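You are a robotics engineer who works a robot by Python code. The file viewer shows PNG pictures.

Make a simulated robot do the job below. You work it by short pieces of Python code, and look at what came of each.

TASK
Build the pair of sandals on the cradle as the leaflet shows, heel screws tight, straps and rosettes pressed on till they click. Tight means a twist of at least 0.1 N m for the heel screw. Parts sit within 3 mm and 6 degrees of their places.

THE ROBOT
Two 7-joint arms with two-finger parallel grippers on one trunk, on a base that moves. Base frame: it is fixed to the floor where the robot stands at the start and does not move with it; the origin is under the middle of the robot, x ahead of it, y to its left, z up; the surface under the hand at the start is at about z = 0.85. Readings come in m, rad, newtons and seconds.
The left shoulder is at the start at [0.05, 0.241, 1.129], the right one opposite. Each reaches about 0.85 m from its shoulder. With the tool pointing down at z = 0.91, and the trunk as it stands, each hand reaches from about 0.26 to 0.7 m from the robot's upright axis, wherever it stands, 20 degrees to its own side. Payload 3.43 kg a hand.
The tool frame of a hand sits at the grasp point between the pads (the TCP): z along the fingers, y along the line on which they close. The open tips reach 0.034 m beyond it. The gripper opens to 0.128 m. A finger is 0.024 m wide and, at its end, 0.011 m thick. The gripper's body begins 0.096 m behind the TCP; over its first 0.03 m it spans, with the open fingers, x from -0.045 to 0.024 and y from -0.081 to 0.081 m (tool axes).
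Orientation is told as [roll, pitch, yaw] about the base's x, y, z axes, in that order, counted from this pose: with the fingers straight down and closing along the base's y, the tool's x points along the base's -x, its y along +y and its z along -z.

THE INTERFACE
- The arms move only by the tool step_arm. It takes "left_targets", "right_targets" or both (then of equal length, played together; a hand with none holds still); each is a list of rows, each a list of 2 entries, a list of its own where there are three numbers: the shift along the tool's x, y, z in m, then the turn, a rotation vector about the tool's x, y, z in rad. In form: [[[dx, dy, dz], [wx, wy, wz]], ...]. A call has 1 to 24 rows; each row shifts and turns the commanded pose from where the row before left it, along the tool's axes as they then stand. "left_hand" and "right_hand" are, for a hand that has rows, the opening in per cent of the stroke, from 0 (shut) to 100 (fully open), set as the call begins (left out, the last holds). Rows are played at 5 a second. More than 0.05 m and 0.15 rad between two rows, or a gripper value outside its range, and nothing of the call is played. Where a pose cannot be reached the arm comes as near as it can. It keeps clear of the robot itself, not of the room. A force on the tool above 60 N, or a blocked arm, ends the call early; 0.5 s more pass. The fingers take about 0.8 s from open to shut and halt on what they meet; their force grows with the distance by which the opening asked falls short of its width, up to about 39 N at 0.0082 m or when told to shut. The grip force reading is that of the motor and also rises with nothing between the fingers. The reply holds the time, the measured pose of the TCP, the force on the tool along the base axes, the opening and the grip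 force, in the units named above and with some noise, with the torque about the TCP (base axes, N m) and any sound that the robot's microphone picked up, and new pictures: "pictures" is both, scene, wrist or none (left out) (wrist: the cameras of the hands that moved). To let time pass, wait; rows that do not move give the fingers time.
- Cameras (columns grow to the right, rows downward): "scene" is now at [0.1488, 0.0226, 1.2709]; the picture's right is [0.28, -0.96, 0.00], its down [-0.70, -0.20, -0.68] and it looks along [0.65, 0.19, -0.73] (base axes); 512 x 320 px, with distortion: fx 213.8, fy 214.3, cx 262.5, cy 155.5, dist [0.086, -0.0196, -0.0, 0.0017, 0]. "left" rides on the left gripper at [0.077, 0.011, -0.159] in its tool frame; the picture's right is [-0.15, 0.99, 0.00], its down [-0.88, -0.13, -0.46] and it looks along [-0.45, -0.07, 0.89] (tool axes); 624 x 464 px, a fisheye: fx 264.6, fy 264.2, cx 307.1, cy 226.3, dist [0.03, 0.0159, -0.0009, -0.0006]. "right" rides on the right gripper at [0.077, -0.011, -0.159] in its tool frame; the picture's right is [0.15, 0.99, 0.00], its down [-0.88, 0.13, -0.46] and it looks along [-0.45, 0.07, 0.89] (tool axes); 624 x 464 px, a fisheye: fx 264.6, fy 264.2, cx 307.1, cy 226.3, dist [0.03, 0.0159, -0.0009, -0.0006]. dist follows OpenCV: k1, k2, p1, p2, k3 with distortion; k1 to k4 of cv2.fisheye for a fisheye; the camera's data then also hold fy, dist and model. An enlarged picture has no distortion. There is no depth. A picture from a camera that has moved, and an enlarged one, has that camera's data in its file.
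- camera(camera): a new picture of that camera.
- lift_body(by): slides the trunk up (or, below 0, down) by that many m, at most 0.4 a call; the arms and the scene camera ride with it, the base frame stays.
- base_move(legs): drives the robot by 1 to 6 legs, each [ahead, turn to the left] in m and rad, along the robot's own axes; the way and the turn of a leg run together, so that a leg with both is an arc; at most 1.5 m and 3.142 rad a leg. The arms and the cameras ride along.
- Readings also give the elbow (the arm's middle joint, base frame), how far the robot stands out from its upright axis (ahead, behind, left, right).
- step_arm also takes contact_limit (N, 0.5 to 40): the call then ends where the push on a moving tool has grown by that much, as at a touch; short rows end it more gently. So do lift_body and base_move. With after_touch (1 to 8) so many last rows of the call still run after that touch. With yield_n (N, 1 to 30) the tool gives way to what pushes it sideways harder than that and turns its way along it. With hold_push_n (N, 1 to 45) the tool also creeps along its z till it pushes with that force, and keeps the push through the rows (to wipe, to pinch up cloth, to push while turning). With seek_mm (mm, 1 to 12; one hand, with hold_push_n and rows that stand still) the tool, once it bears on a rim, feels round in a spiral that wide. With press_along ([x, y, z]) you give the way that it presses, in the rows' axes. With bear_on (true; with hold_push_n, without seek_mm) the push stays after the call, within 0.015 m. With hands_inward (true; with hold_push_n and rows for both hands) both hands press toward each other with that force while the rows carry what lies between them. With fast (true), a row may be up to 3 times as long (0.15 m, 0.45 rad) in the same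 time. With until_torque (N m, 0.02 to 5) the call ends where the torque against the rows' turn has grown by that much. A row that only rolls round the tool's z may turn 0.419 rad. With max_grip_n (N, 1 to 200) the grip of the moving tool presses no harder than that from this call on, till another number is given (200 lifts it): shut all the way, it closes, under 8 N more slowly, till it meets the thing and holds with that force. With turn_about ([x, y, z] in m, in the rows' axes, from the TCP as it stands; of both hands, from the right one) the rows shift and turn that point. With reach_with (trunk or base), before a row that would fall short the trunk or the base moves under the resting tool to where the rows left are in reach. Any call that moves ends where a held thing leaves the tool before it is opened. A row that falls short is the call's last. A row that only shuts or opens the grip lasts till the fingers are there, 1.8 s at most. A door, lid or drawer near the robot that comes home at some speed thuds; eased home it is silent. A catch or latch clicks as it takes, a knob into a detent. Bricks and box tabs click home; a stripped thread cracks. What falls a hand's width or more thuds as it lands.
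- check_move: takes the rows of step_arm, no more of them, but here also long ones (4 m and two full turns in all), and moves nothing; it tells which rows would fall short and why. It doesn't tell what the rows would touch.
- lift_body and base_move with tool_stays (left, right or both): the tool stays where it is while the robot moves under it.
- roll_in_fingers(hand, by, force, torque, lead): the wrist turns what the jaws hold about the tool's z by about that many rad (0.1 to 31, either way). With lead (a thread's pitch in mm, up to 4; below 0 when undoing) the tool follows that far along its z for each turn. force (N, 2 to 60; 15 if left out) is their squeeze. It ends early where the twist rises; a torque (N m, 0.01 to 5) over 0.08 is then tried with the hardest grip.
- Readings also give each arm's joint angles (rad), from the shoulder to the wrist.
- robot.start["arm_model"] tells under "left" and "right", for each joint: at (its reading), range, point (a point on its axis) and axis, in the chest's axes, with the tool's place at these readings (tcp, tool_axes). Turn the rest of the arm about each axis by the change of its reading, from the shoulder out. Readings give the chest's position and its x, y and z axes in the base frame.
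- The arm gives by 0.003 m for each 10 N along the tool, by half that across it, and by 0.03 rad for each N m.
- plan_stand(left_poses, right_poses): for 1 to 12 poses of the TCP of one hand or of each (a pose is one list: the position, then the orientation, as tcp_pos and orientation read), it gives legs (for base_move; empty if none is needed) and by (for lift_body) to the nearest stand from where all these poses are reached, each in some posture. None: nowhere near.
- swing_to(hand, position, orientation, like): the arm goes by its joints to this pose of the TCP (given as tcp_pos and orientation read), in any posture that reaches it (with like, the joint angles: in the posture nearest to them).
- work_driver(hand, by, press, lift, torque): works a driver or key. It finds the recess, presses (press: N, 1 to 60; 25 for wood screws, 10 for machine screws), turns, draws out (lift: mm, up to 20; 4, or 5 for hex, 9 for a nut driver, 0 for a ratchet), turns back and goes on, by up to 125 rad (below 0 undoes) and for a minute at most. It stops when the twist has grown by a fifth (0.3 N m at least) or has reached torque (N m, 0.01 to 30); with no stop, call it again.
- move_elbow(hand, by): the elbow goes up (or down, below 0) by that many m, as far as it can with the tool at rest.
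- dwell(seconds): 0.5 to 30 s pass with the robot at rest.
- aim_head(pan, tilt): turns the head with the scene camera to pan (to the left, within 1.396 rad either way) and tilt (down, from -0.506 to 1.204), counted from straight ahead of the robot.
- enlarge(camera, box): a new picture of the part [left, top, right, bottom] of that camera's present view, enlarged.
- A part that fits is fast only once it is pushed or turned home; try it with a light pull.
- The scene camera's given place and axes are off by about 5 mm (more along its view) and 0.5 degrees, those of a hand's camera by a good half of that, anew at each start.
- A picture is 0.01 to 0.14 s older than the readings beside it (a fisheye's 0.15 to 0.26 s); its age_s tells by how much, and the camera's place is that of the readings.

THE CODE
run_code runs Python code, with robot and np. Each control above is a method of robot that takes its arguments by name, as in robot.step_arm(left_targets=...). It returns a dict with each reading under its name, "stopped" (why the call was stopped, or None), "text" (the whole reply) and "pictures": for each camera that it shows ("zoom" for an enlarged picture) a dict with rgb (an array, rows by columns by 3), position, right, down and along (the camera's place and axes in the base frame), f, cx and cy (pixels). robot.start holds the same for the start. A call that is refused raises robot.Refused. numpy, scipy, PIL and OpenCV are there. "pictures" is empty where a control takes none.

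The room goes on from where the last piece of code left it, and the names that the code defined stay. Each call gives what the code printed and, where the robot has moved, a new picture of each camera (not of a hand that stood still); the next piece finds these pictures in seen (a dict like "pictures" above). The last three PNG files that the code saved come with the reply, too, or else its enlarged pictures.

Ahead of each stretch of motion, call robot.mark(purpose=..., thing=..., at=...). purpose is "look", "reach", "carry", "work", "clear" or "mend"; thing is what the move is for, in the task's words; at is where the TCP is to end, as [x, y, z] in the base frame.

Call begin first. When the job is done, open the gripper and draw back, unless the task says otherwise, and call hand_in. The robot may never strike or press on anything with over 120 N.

Request:
begin()

```text
The code runs in /workdir/runs/start0.
clock: 0.0
left_tcp_pos: [0.4579, 0.2201, 1.1019]
left_orientation: [0.0, 0.0, 0.001]
left_wrist_force: [-1.0, 1.0, -0.1]
left_ft_torque: [0.02, -0.04, -0.01]
left_grip_width: 0.1279
left_grip_force: 0.0
left_joint angles: [1.979, 0.726, -1.478, 1.576, -1.246, 1.923, -2.218]
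left_elbow: [0.2734, 0.433, 1.2283]
right_tcp_pos: [0.4196, -0.1318, 1.1787]
right_orientation: [0.0, -0.001, -0.001]
right_wrist_force: [0.4, 0.0, -0.1]
right_ft_torque: [0.0, -0.03, 0.02]
right_grip_width: 0.1278
right_grip_force: 0.1
right_joint angles: [2.115, 0.482, -1.403, 1.466, -1.093, 2.011, -2.005]
right_elbow: [0.2927, -0.3685, 1.2798]
trunk travel left (down, up): [-0.3, 0.101]
robot x, y, heading: [0.0024, 0.0028, 0.007]
stands out: [0.505, 0.28, 0.497, 0.434]
chest position: [-0.0015, 0.0008, 1.1281]
chest axes: [[1.0, 0.0, 0.0], [0.0, 1.0, 0.0], [0.0, 0.0, 1.0]]
head pan, tilt: [0.279, 0.822]
at 0 s; pictures: scene, right, left
```

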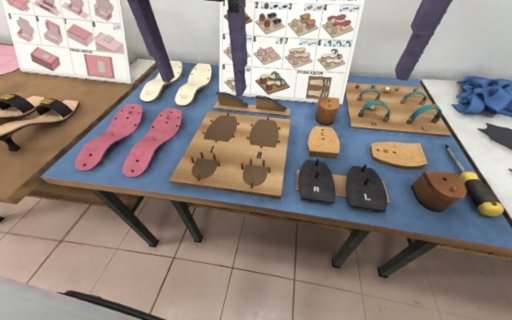

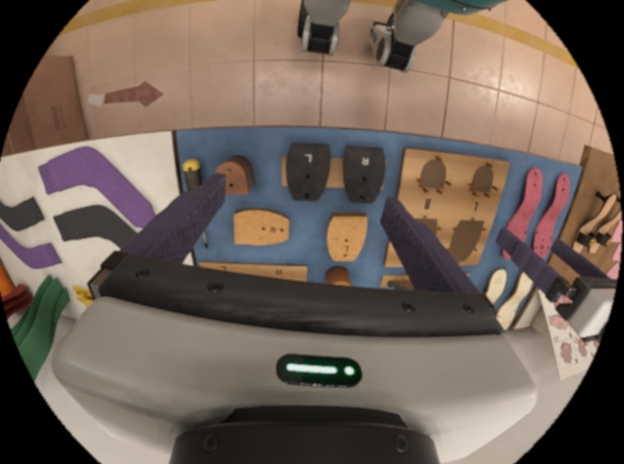

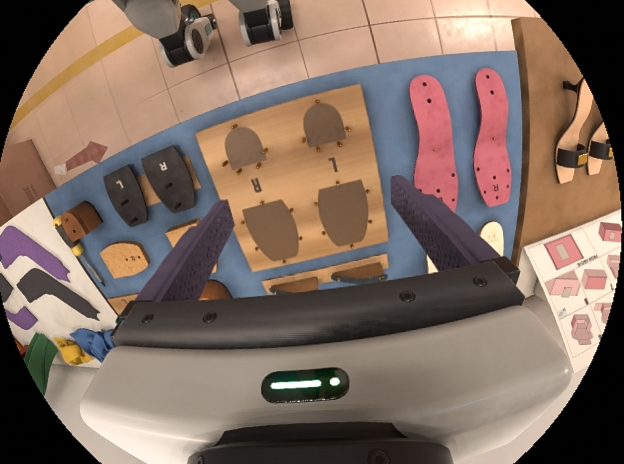

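```python
import os, json
from PIL import Image
print(robot.start.keys())
print({k:(v if k!='rgb' else v.shape) for k,v in robot.start['pictures']['scene'].items()})
def save(p,name,scale=1):
    im=Image.fromarray(np.asarray(p['rgb']).astype(np.uint8))
    if scale!=1: im=im.resize((int(im.width*scale),int(im.height*scale)),Image.LANCZOS)
    im.save(name)
r=robot.enlarge(camera='scene',box=[210,0,370,110])
z=r['pictures']['zoom']
print(r['text'])
print({k:(v if k!='rgb' else v.shape) for k,v in z.items()})
save(z,'leaf0.png')
print(robot.start['arm_model'])
```

```text
dict_keys(['stopped', 'text', 'clock', 'left_tcp_pos', 'left_orientation', 'left_wrist_force', 'left_ft_torque', 'left_grip_width', 'left_grip_force', 'left_joint angles', 'left_elbow', 'right_tcp_pos', 'right_orientation', 'right_wrist_force', 'right_ft_torque', 'right_grip_width', 'right_grip_force', 'right_joint angles', 'right_elbow', 'trunk travel left (down, up)', 'robot x, y, heading', 'stands out', 'chest position', 'chest axes', 'head pan, tilt', 'pictures', 'arm_model'])
{'position': array([0.1488, 0.0226, 1.2709]), 'right': array([ 0.2765, -0.961 ,  0.    ]), 'down': array([-0.7039, -0.2025, -0.6809]), 'along': array([ 0.6543,  0.1882, -0.7324]), 'f': 213.8, 'cx': 262.5, 'cy': 155.5, 'fy': 214.3, 'dist': array([ 0.086 , -0.0196, -0.    ,  0.0017,  0.    ]), 'model': 'radial', 'age_s': 0.028, 'rgb': (320, 512, 3)}
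3.05 times; it has an f, cx and cy of its own
{'position': array([0.1488, 0.0226, 1.2709]), 'right': array([ 0.2765, -0.961 ,  0.    ]), 'down': array([-0.7039, -0.2025, -0.6809]), 'along': array([ 0.6543,  0.1882, -0.7324]), 'f': 651.4, 'cx': 175.7, 'cy': 455.0, 'age_s': 0.028, 'rgb': (320, 512, 3)}
{'left': {'at': [1.97938, 0.72658, -1.47864, 1.57673, -1.24651, 1.92335, -2.21796], 'range': [[-1.15192, 2.96706], [-0.40143, 2.56563], [-2.56563, 2.56563], [0.03491, 2.51327], [-2.86234, 2.86234], [-2.00713, 2.00713], [-3.00197, 3.00197]], 'point': [[0.05, 0.1768, 0.0], [0.05, 0.2412, 0.0], [0.1138, 0.3029, 0.0276], [0.274, 0.4322, 0.099], [0.3422, 0.3736, 0.1381], [0.4578, 0.221, 0.2086], [0.4578, 0.221, 0.1536]], 'axis': [[0.0, -1.0, 0.0], [-0.3972, 0.0, 0.9177], [-0.6859, -0.6644, -0.2969], [0.4517, -0.0688, -0.8895], [-0.5665, 0.7481, -0.3455], [0.7972, 0.6037, 0.0], [-0.0001, 0.0002, 1.0]], 'slides': [False, False, False, False, False, False, False], 'tcp': [0.4578, 0.2209, -0.0274], 'tool_axes': [[-1.0, -0.0009, -0.0001], [-0.0009, 1.0, -0.0002], [0.0001, -0.0002, -1.0]]}, 'right': {'at': [2.11534, 0.48223, -1.4029, 1.4666, -1.09205, 2.00992, -2.00608], 'range': [[-1.15192, 2.96706], [-0.40143, 2.56563], [-2.56563, 2.56563], [0.03491, 2.51327], [-2.86234, 2.86234], [-2.00713, 2.00713], [-3.00197, 3.00197]], 'point': [[0.05, -0.1767, 0.0], [0.05, -0.2411, 0.0], [0.1205, -0.2843, 0.0427], [0.291, -0.3674, 0.1499], [0.3421, -0.2997, 0.199], [0.42, -0.1323, 0.2858], [0.42, -0.1323, 0.2308]], 'axis': [[0.0, -1.0, 0.0], [0.518, 0.0, -0.8554], [0.7578, -0.4638, 0.4589], [-0.577, -0.148, 0.8032], [0.3817, 0.8206, 0.4254], [-0.9067, 0.4218, 0.0], [0.0001, 0.0002, -1.0]], 'slides': [False, False, False, False, False, False, False], 'tcp': [0.42, -0.1323, 0.0498], 'tool_axes': [[-1.0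, 0.0001, -0.0001], [0.0001, 1.0, 0.0002], [0.0001, 0.0002, -1.0]]}}
at 0 s; pictures: leaf0.png
```

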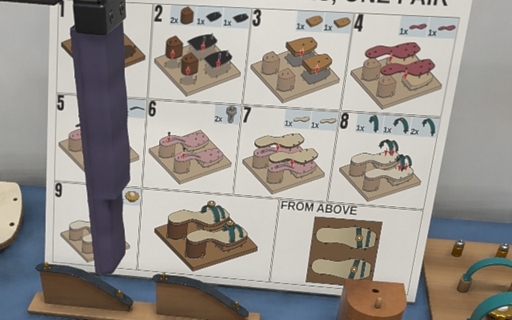

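```python
def zoom(cam,box,name=None,scale=2):
    r=robot.enlarge(camera=cam,box=[int(b) for b in box]); z=r['pictures']['zoom']
    if name: save(z,name,scale)
    return z
z1=zoom('scene',[215,0,300,53],'a.png')
z2=zoom('scene',[275,0,360,53],'b.png')
z3=zoom('scene',[215,45,300,98],'c.png')
```

```text
at 0 s; pictures: a.png, b.png, c.png
```

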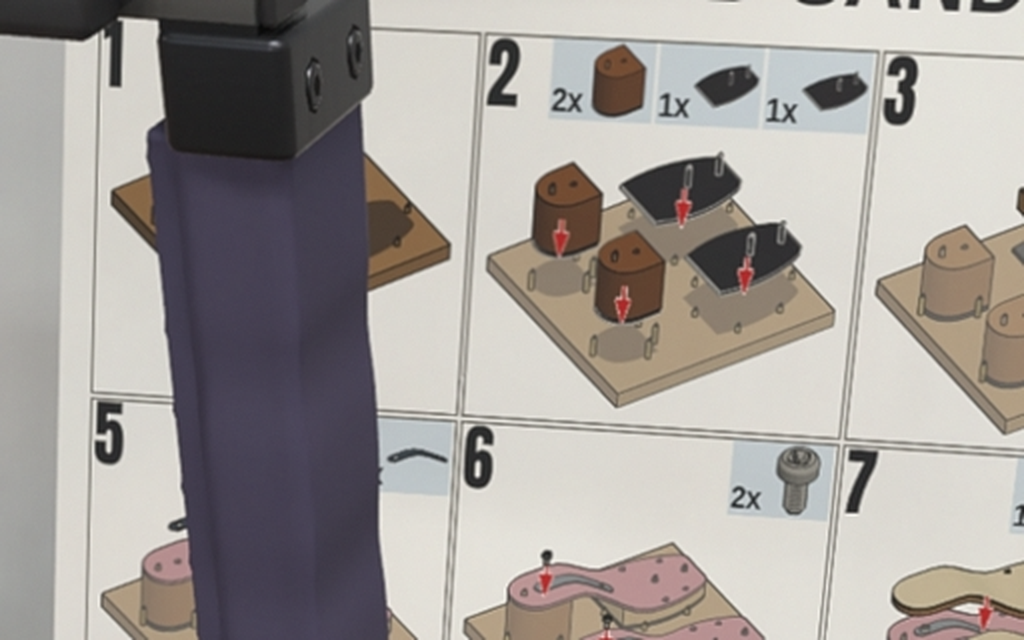

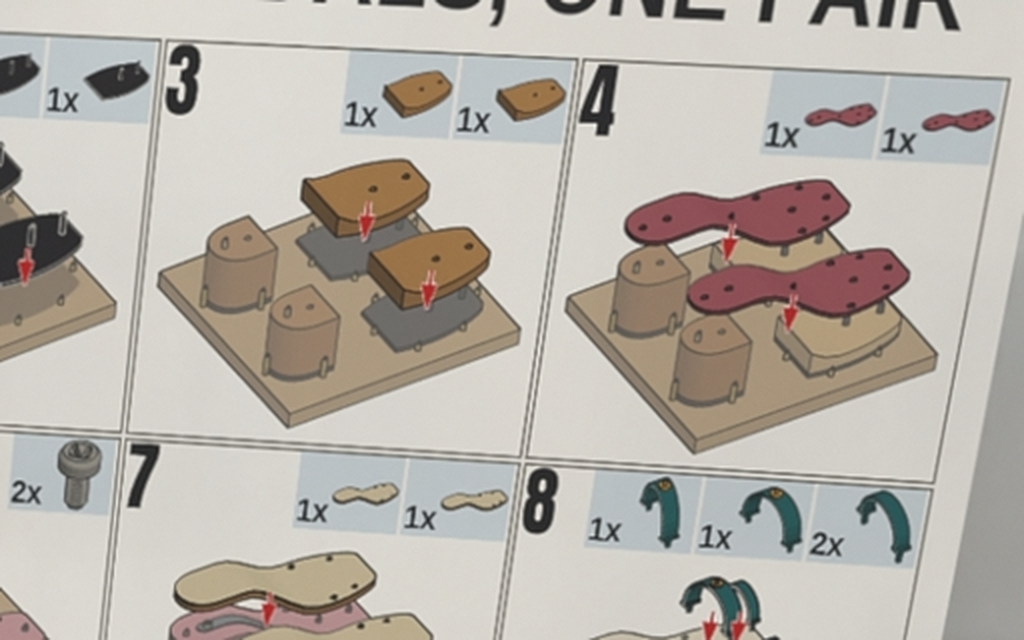

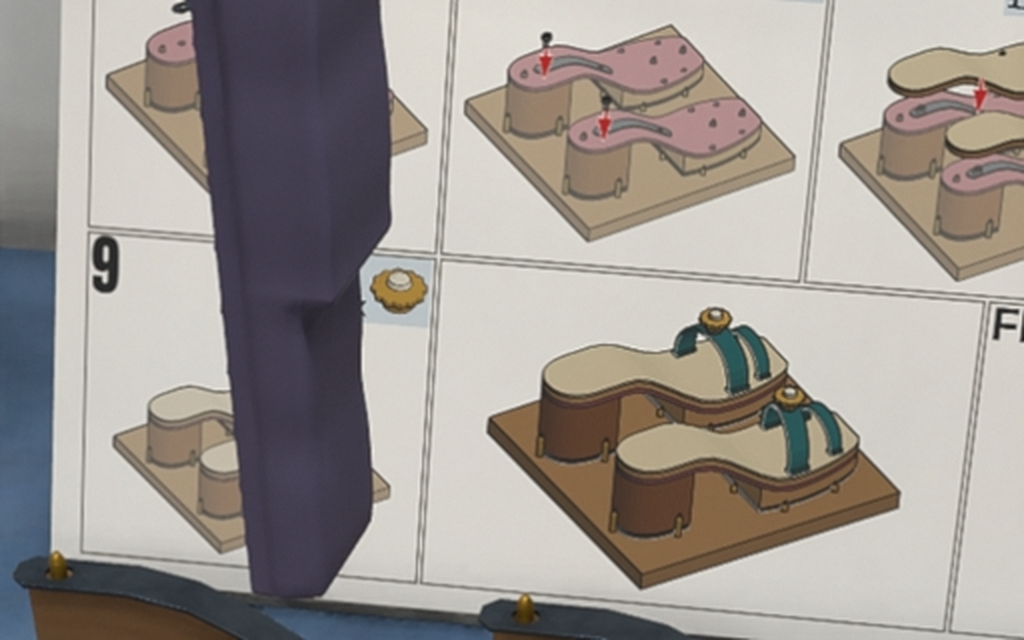

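```python
z1=zoom('scene',[275,30,360,83],'a.png')
z2=zoom('scene',[275,65,360,118],'b.png')
z3=zoom('scene',[340,70,455,142],'c.png')
```

```text
at 0 s; pictures: a.png, b.png, c.png
```

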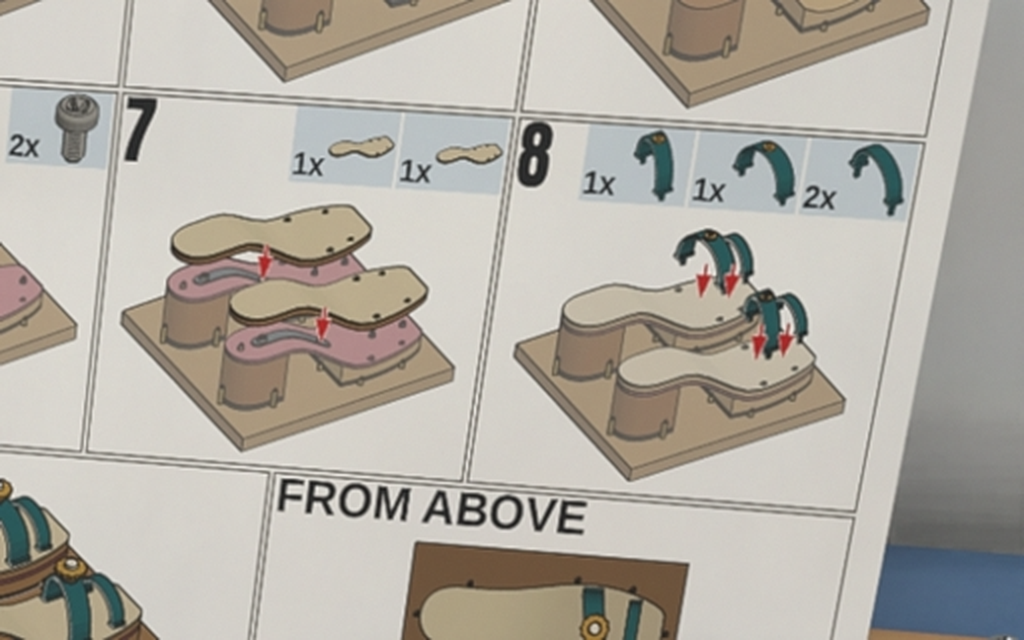

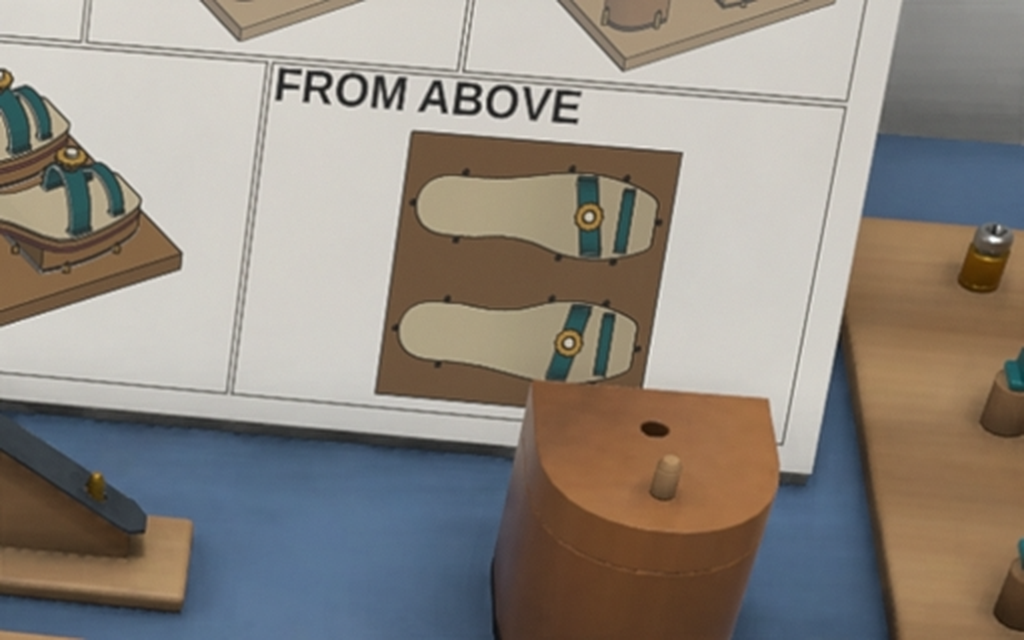

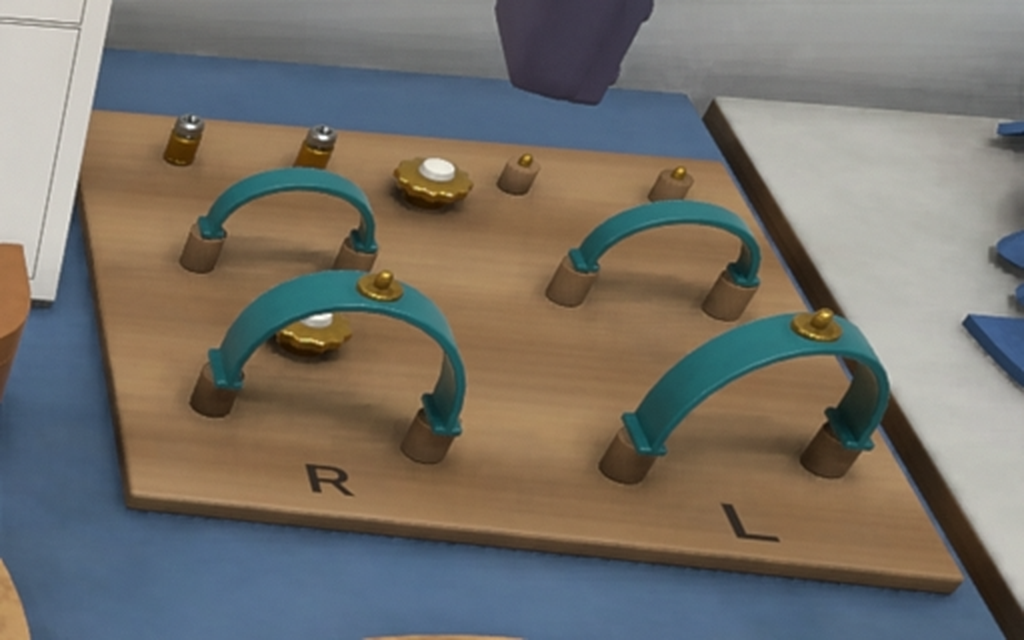

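```python
z1=zoom('scene',[160,105,310,199],'a.png')
z2=zoom('scene',[285,115,445,215],'b.png')
z3=zoom('scene',[60,55,260,180],'c.png')
```

```text
at 0 s; pictures: a.png, b.png, c.png
```

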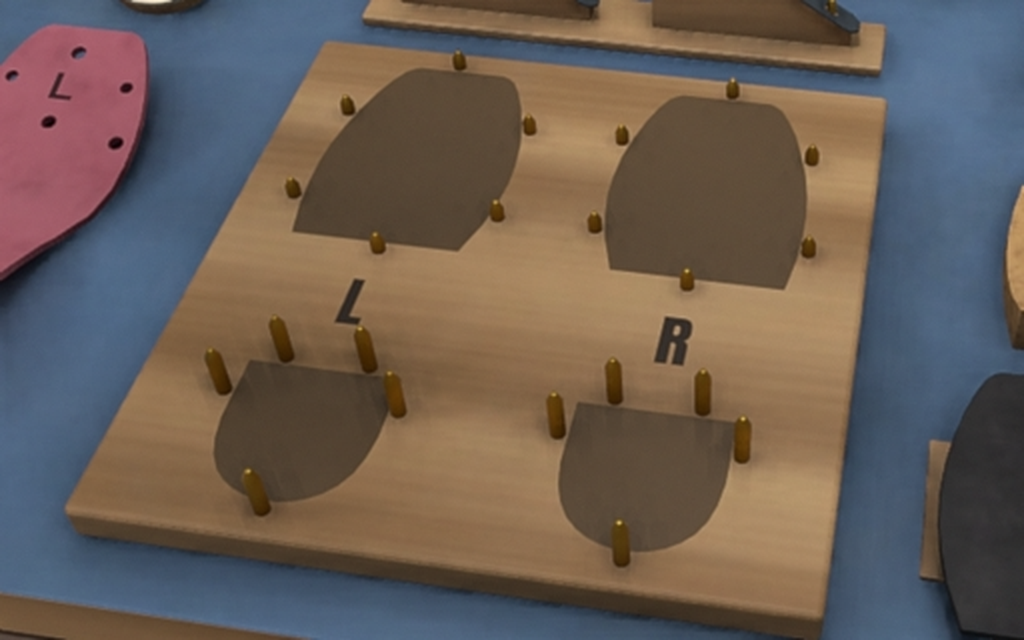

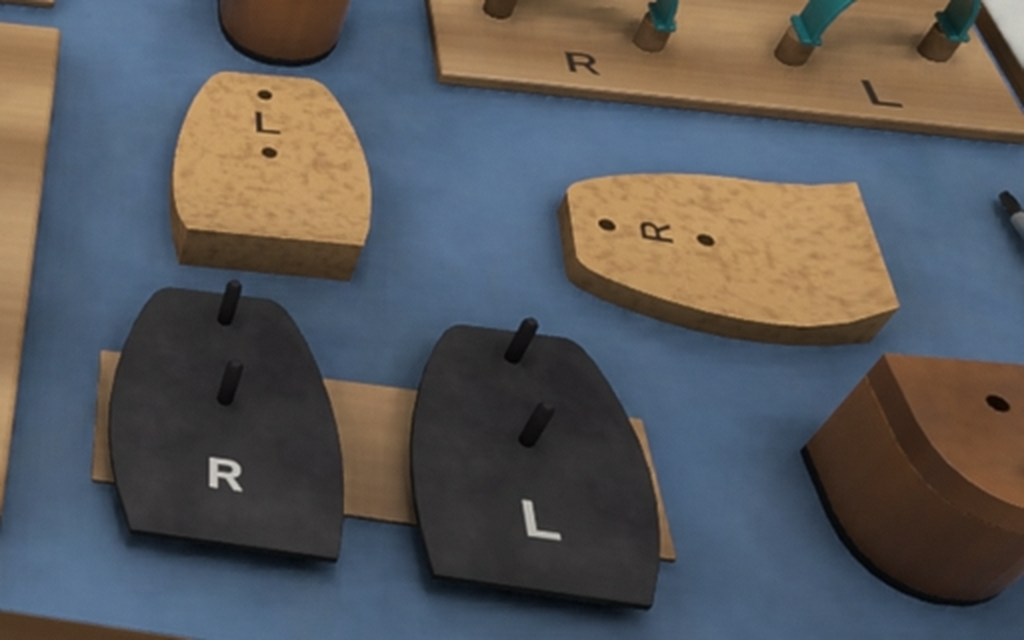

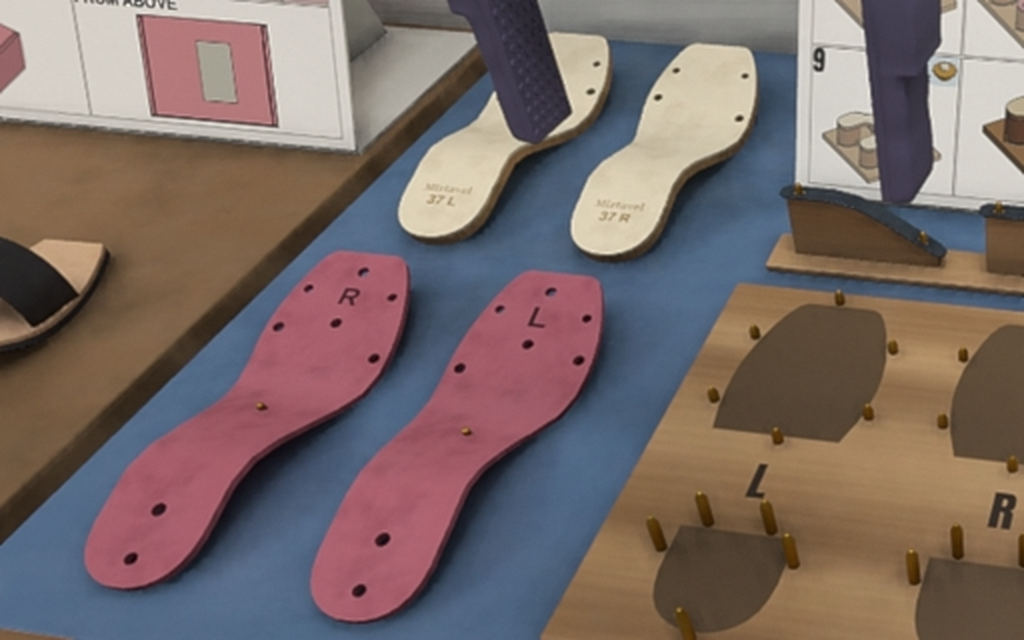

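```python
z1=zoom('scene',[208,78,298,134],'a.png')
z2=zoom('scene',[395,135,512,225],'b.png')
z3=zoom('scene',[345,75,430,128],'c.png')
```

```text
at 0 s; pictures: a.png, b.png, c.png
```

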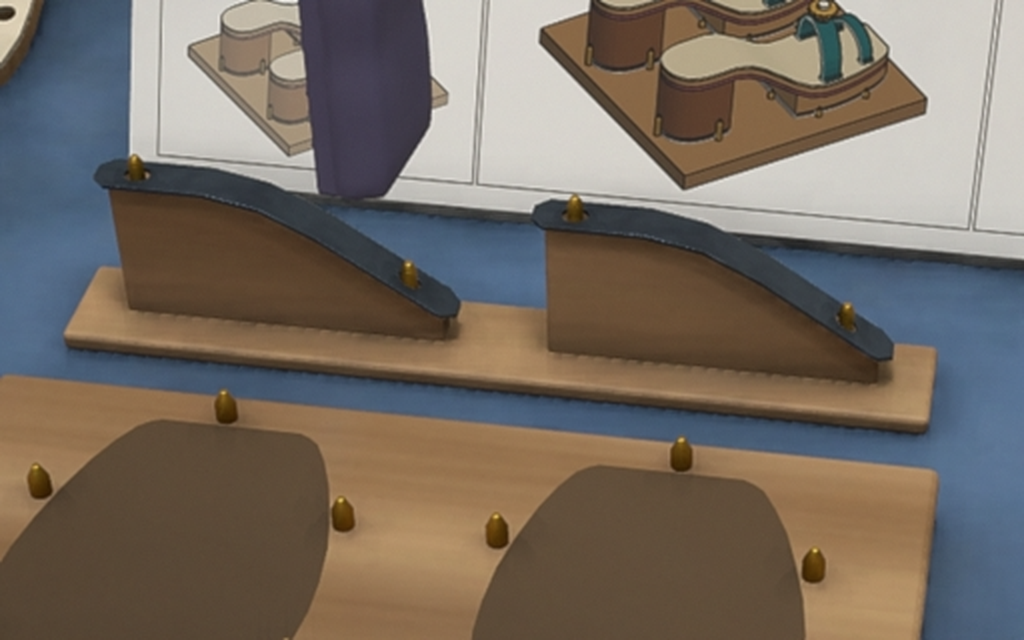

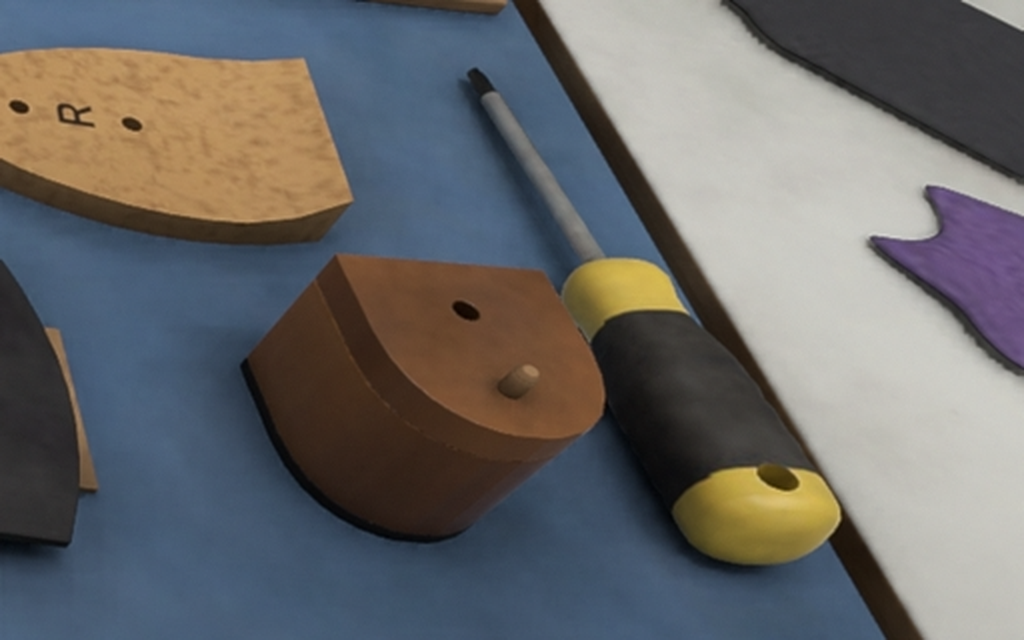

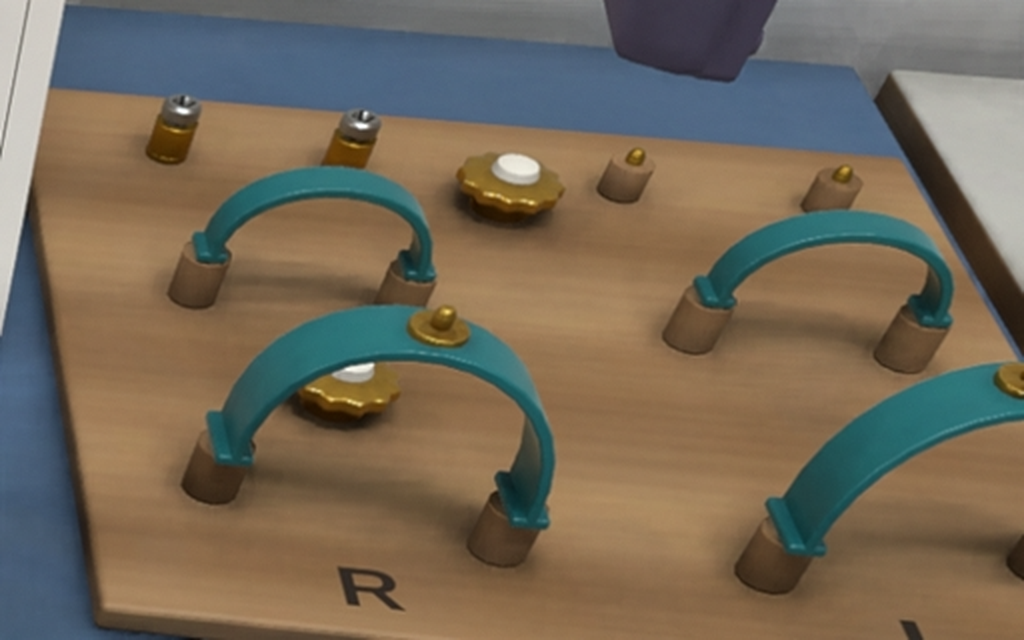

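```python
z1=zoom('left',[185,75,400,300],'a.png')
z2=zoom('left',[380,50,540,270],'b.png')
z3=zoom('right',[170,130,400,300],'c.png')
for z in (z1,z2,z3): print({k:(v if k!='rgb' else v.shape) for k,v in z.items()})
print({k:(v if k!='rgb' else v.shape) for k,v in robot.start['pictures']['left'].items()})
print({k:(v if k!='rgb' else v.shape) for k,v in robot.start['pictures']['right'].items()})
```

```text
{'position': array([0.3801, 0.2331, 1.2602]), 'right': array([1.469e-01, 9.892e-01, 7.000e-04]), 'down': array([ 0.8805, -0.1311,  0.4556]), 'along': array([ 0.4508, -0.0662, -0.8902]), 'f': 629.7, 'cx': 357.6, 'cy': 431.2, 'age_s': 0.174, 'rgb': (624, 624, 3)}
{'position': array([0.3801, 0.2331, 1.2602]), 'right': array([1.469e-01, 9.892e-01, 7.000e-04]), 'down': array([ 0.8805, -0.1311,  0.4556]), 'along': array([ 0.4508, -0.0662, -0.8902]), 'f': 489.4, 'cx': -98.8, 'cy': 517.1, 'age_s': 0.174, 'rgb': (624, 624, 3)}
{'position': array([ 0.3442, -0.1452,  1.3375]), 'right': array([-1.478e-01,  9.890e-01, -9.000e-04]), 'down': array([0.8805, 0.132 , 0.4554]), 'along': array([ 0.4504,  0.0664, -0.8903]), 'f': 642.9, 'cx': 379.0, 'cy': 345.1, 'age_s': 0.235, 'rgb': (624, 624, 3)}
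{'position': array([0.3801, 0.2331, 1.2602]), 'right': array([1.469e-01, 9.892e-01, 7.000e-04]), 'down': array([ 0.8805, -0.1311,  0.4556]), 'along': array([ 0.4508, -0.0662, -0.8902]), 'f': 264.6, 'cx': 307.1, 'cy': 226.3, 'fy': 264.2, 'dist': array([ 0.03  ,  0.0159, -0.0009, -0.0006]), 'model': 'fisheye', 'age_s': 0.174, 'rgb': (464, 624, 3)}
{'position': array([ 0.3442, -0.1452,  1.3375]), 'right': array([-1.478e-01,  9.890e-01, -9.000e-04]), 'down': array([0.8805, 0.132 , 0.4554]), 'along': array([ 0.4504,  0.0664, -0.8903]), 'f': 264.6, 'cx': 307.1, 'cy': 226.3, 'fy': 264.2, 'dist': array([ 0.03  ,  0.0159, -0.0009, -0.0006]), 'model': 'fisheye', 'age_s': 0.235, 'rgb': (464, 624, 3)}
at 0 s; pictures: a.png, b.png, c.png
```

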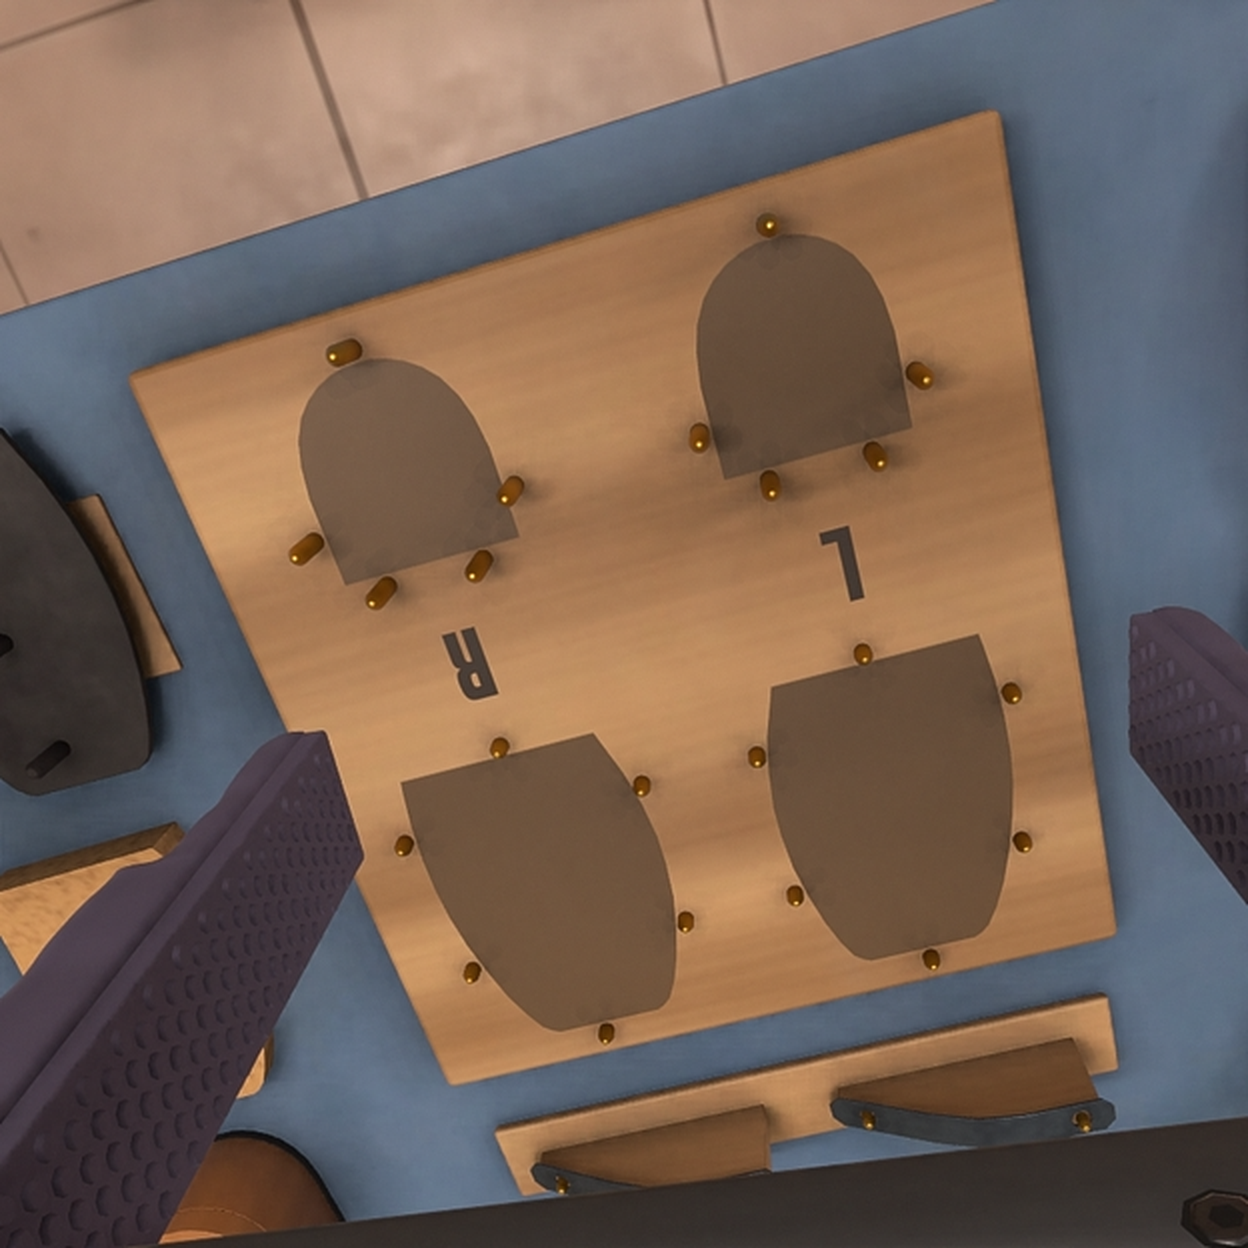

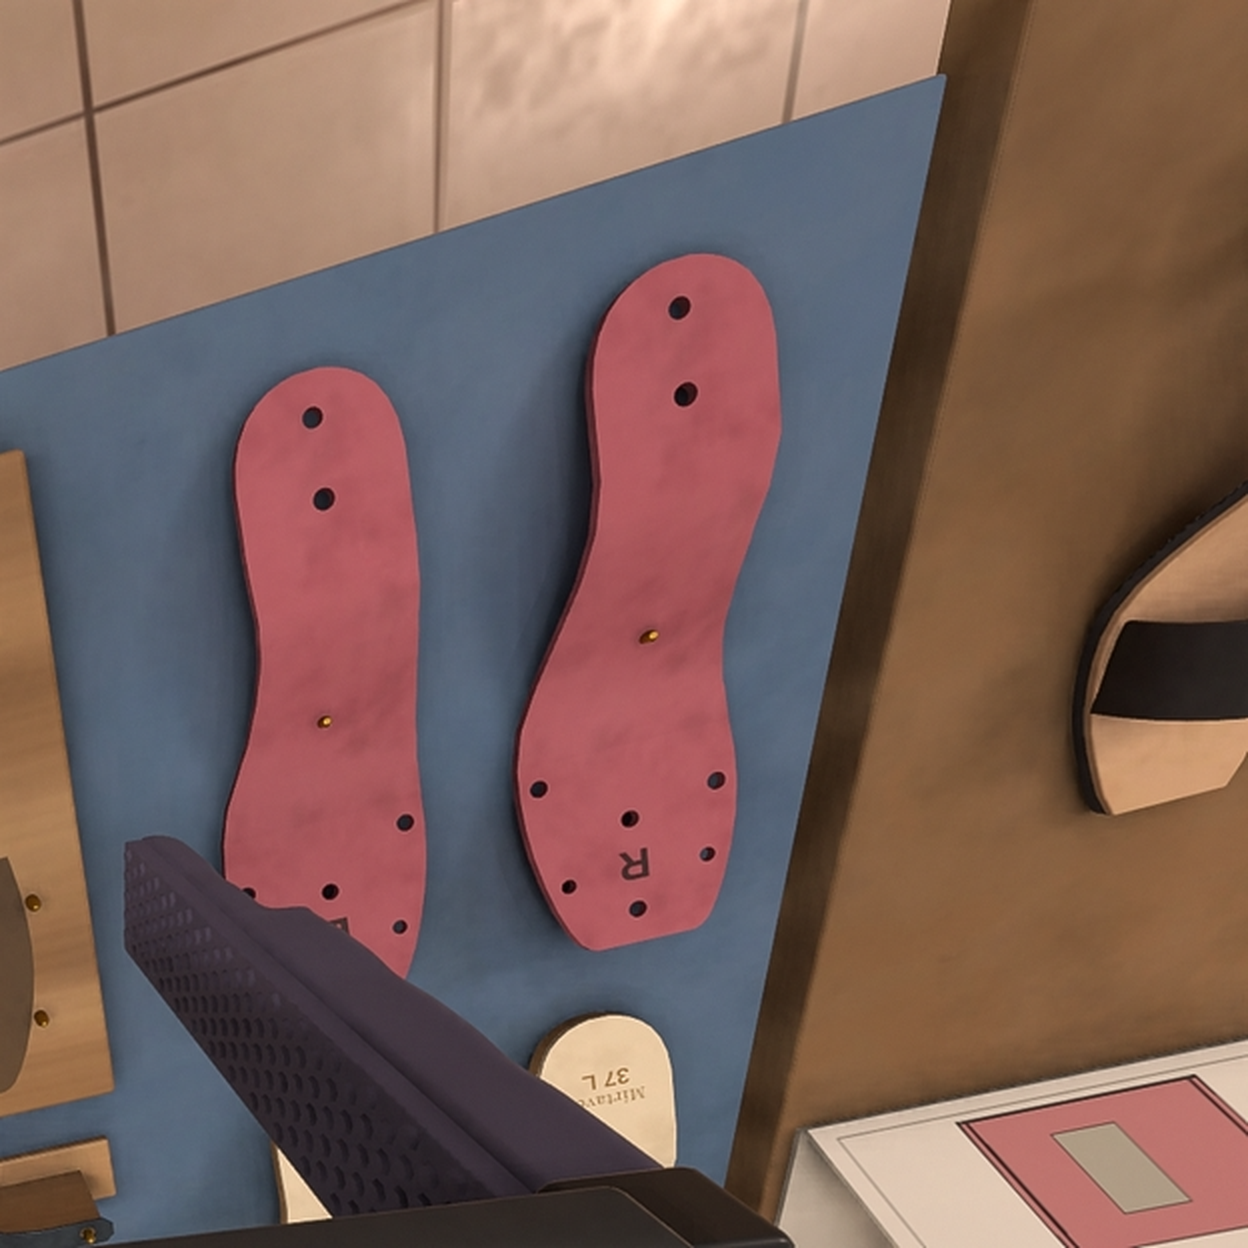

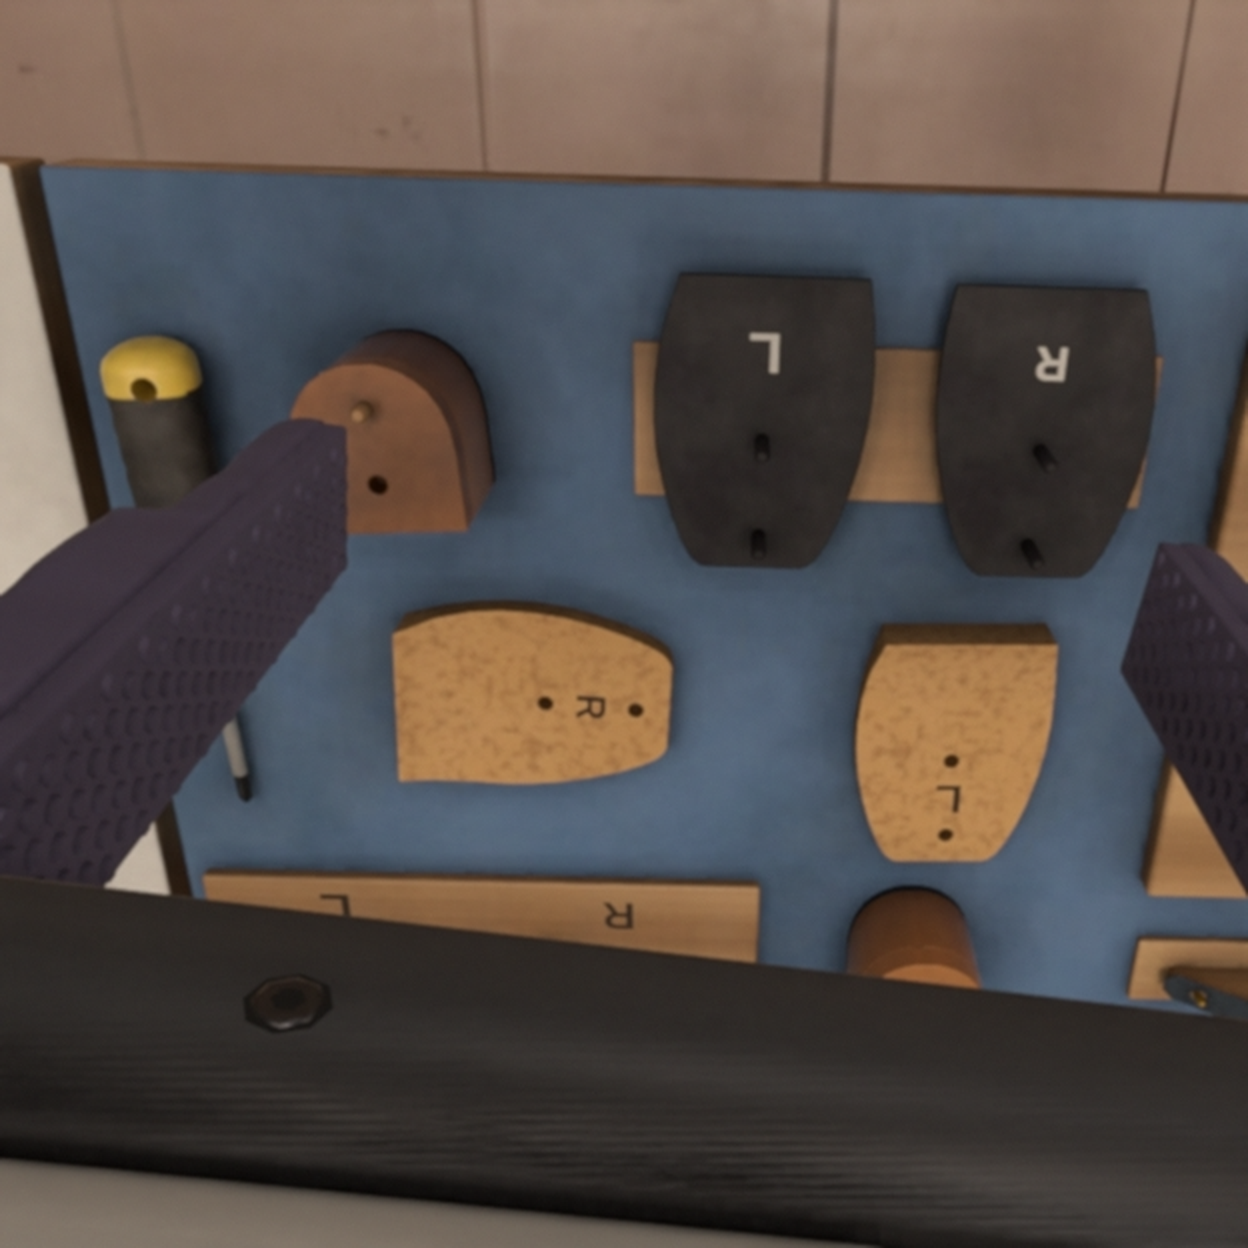

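```python
import time, cv2, pickle
for i in range(4):
    t=time.time(); r=robot.camera(camera='left'); p=r['pictures']['left']
    print(round(time.time()-t,2), p['position'],p['along'],p['right'], [k for k in r.keys()])
for i in range(3):
    r=robot.camera(camera='scene'); p=r['pictures']['scene']
    print(p['position'],p['along'],p['right'])
t=time.time(); z=zoom('left',[250,150,354,227]); print(time.time()-t, z['f'], z['rgb'].shape, z['position'])
z=zoom('left',[250,150,354,254]); print( z['f'], z['rgb'].shape, z['position'])
print([m for m in dir(robot) if not m.startswith('_')])
import scipy; print(scipy.__version__, cv2.__version__, os.cpu_count())
```

```text
1.76 [0.3801 0.2331 1.2602] [ 0.4508 -0.0662 -0.8902] [1.469e-01 9.892e-01 7.000e-04] ['stopped', 'text', 'taken', 'pictures']
1.53 [0.3801 0.2331 1.2602] [ 0.4508 -0.0662 -0.8902] [1.469e-01 9.892e-01 7.000e-04] ['stopped', 'text', 'taken', 'pictures']
0.71 [0.3801 0.2331 1.2602] [ 0.4508 -0.0662 -0.8902] [1.469e-01 9.892e-01 7.000e-04] ['stopped', 'text', 'taken', 'pictures']
0.58 [0.3801 0.2331 1.2602] [ 0.4508 -0.0662 -0.8902] [1.469e-01 9.892e-01 7.000e-04] ['stopped', 'text', 'taken', 'pictures']
[0.1488 0.0226 1.2709] [ 0.6543  0.1882 -0.7324] [ 0.2765 -0.961   0.    ]
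[0.1488 0.0226 1.2709] [ 0.6543  0.1882 -0.7324] [ 0.2765 -0.961   0.    ]
[0.1488 0.0226 1.2709] [ 0.6543  0.1882 -0.7324] [ 0.2765 -0.961   0.    ]
1.2033631801605225 1529.0 (624, 624, 3) [0.3801 0.2331 1.2602]
1529.0 (624, 624, 3) [0.3801 0.2331 1.2602]
['Refused', 'start']
1.16.1 4.12.0 2
at 0 s; pictures: 025_zoom.png, 026_zoom.png
```

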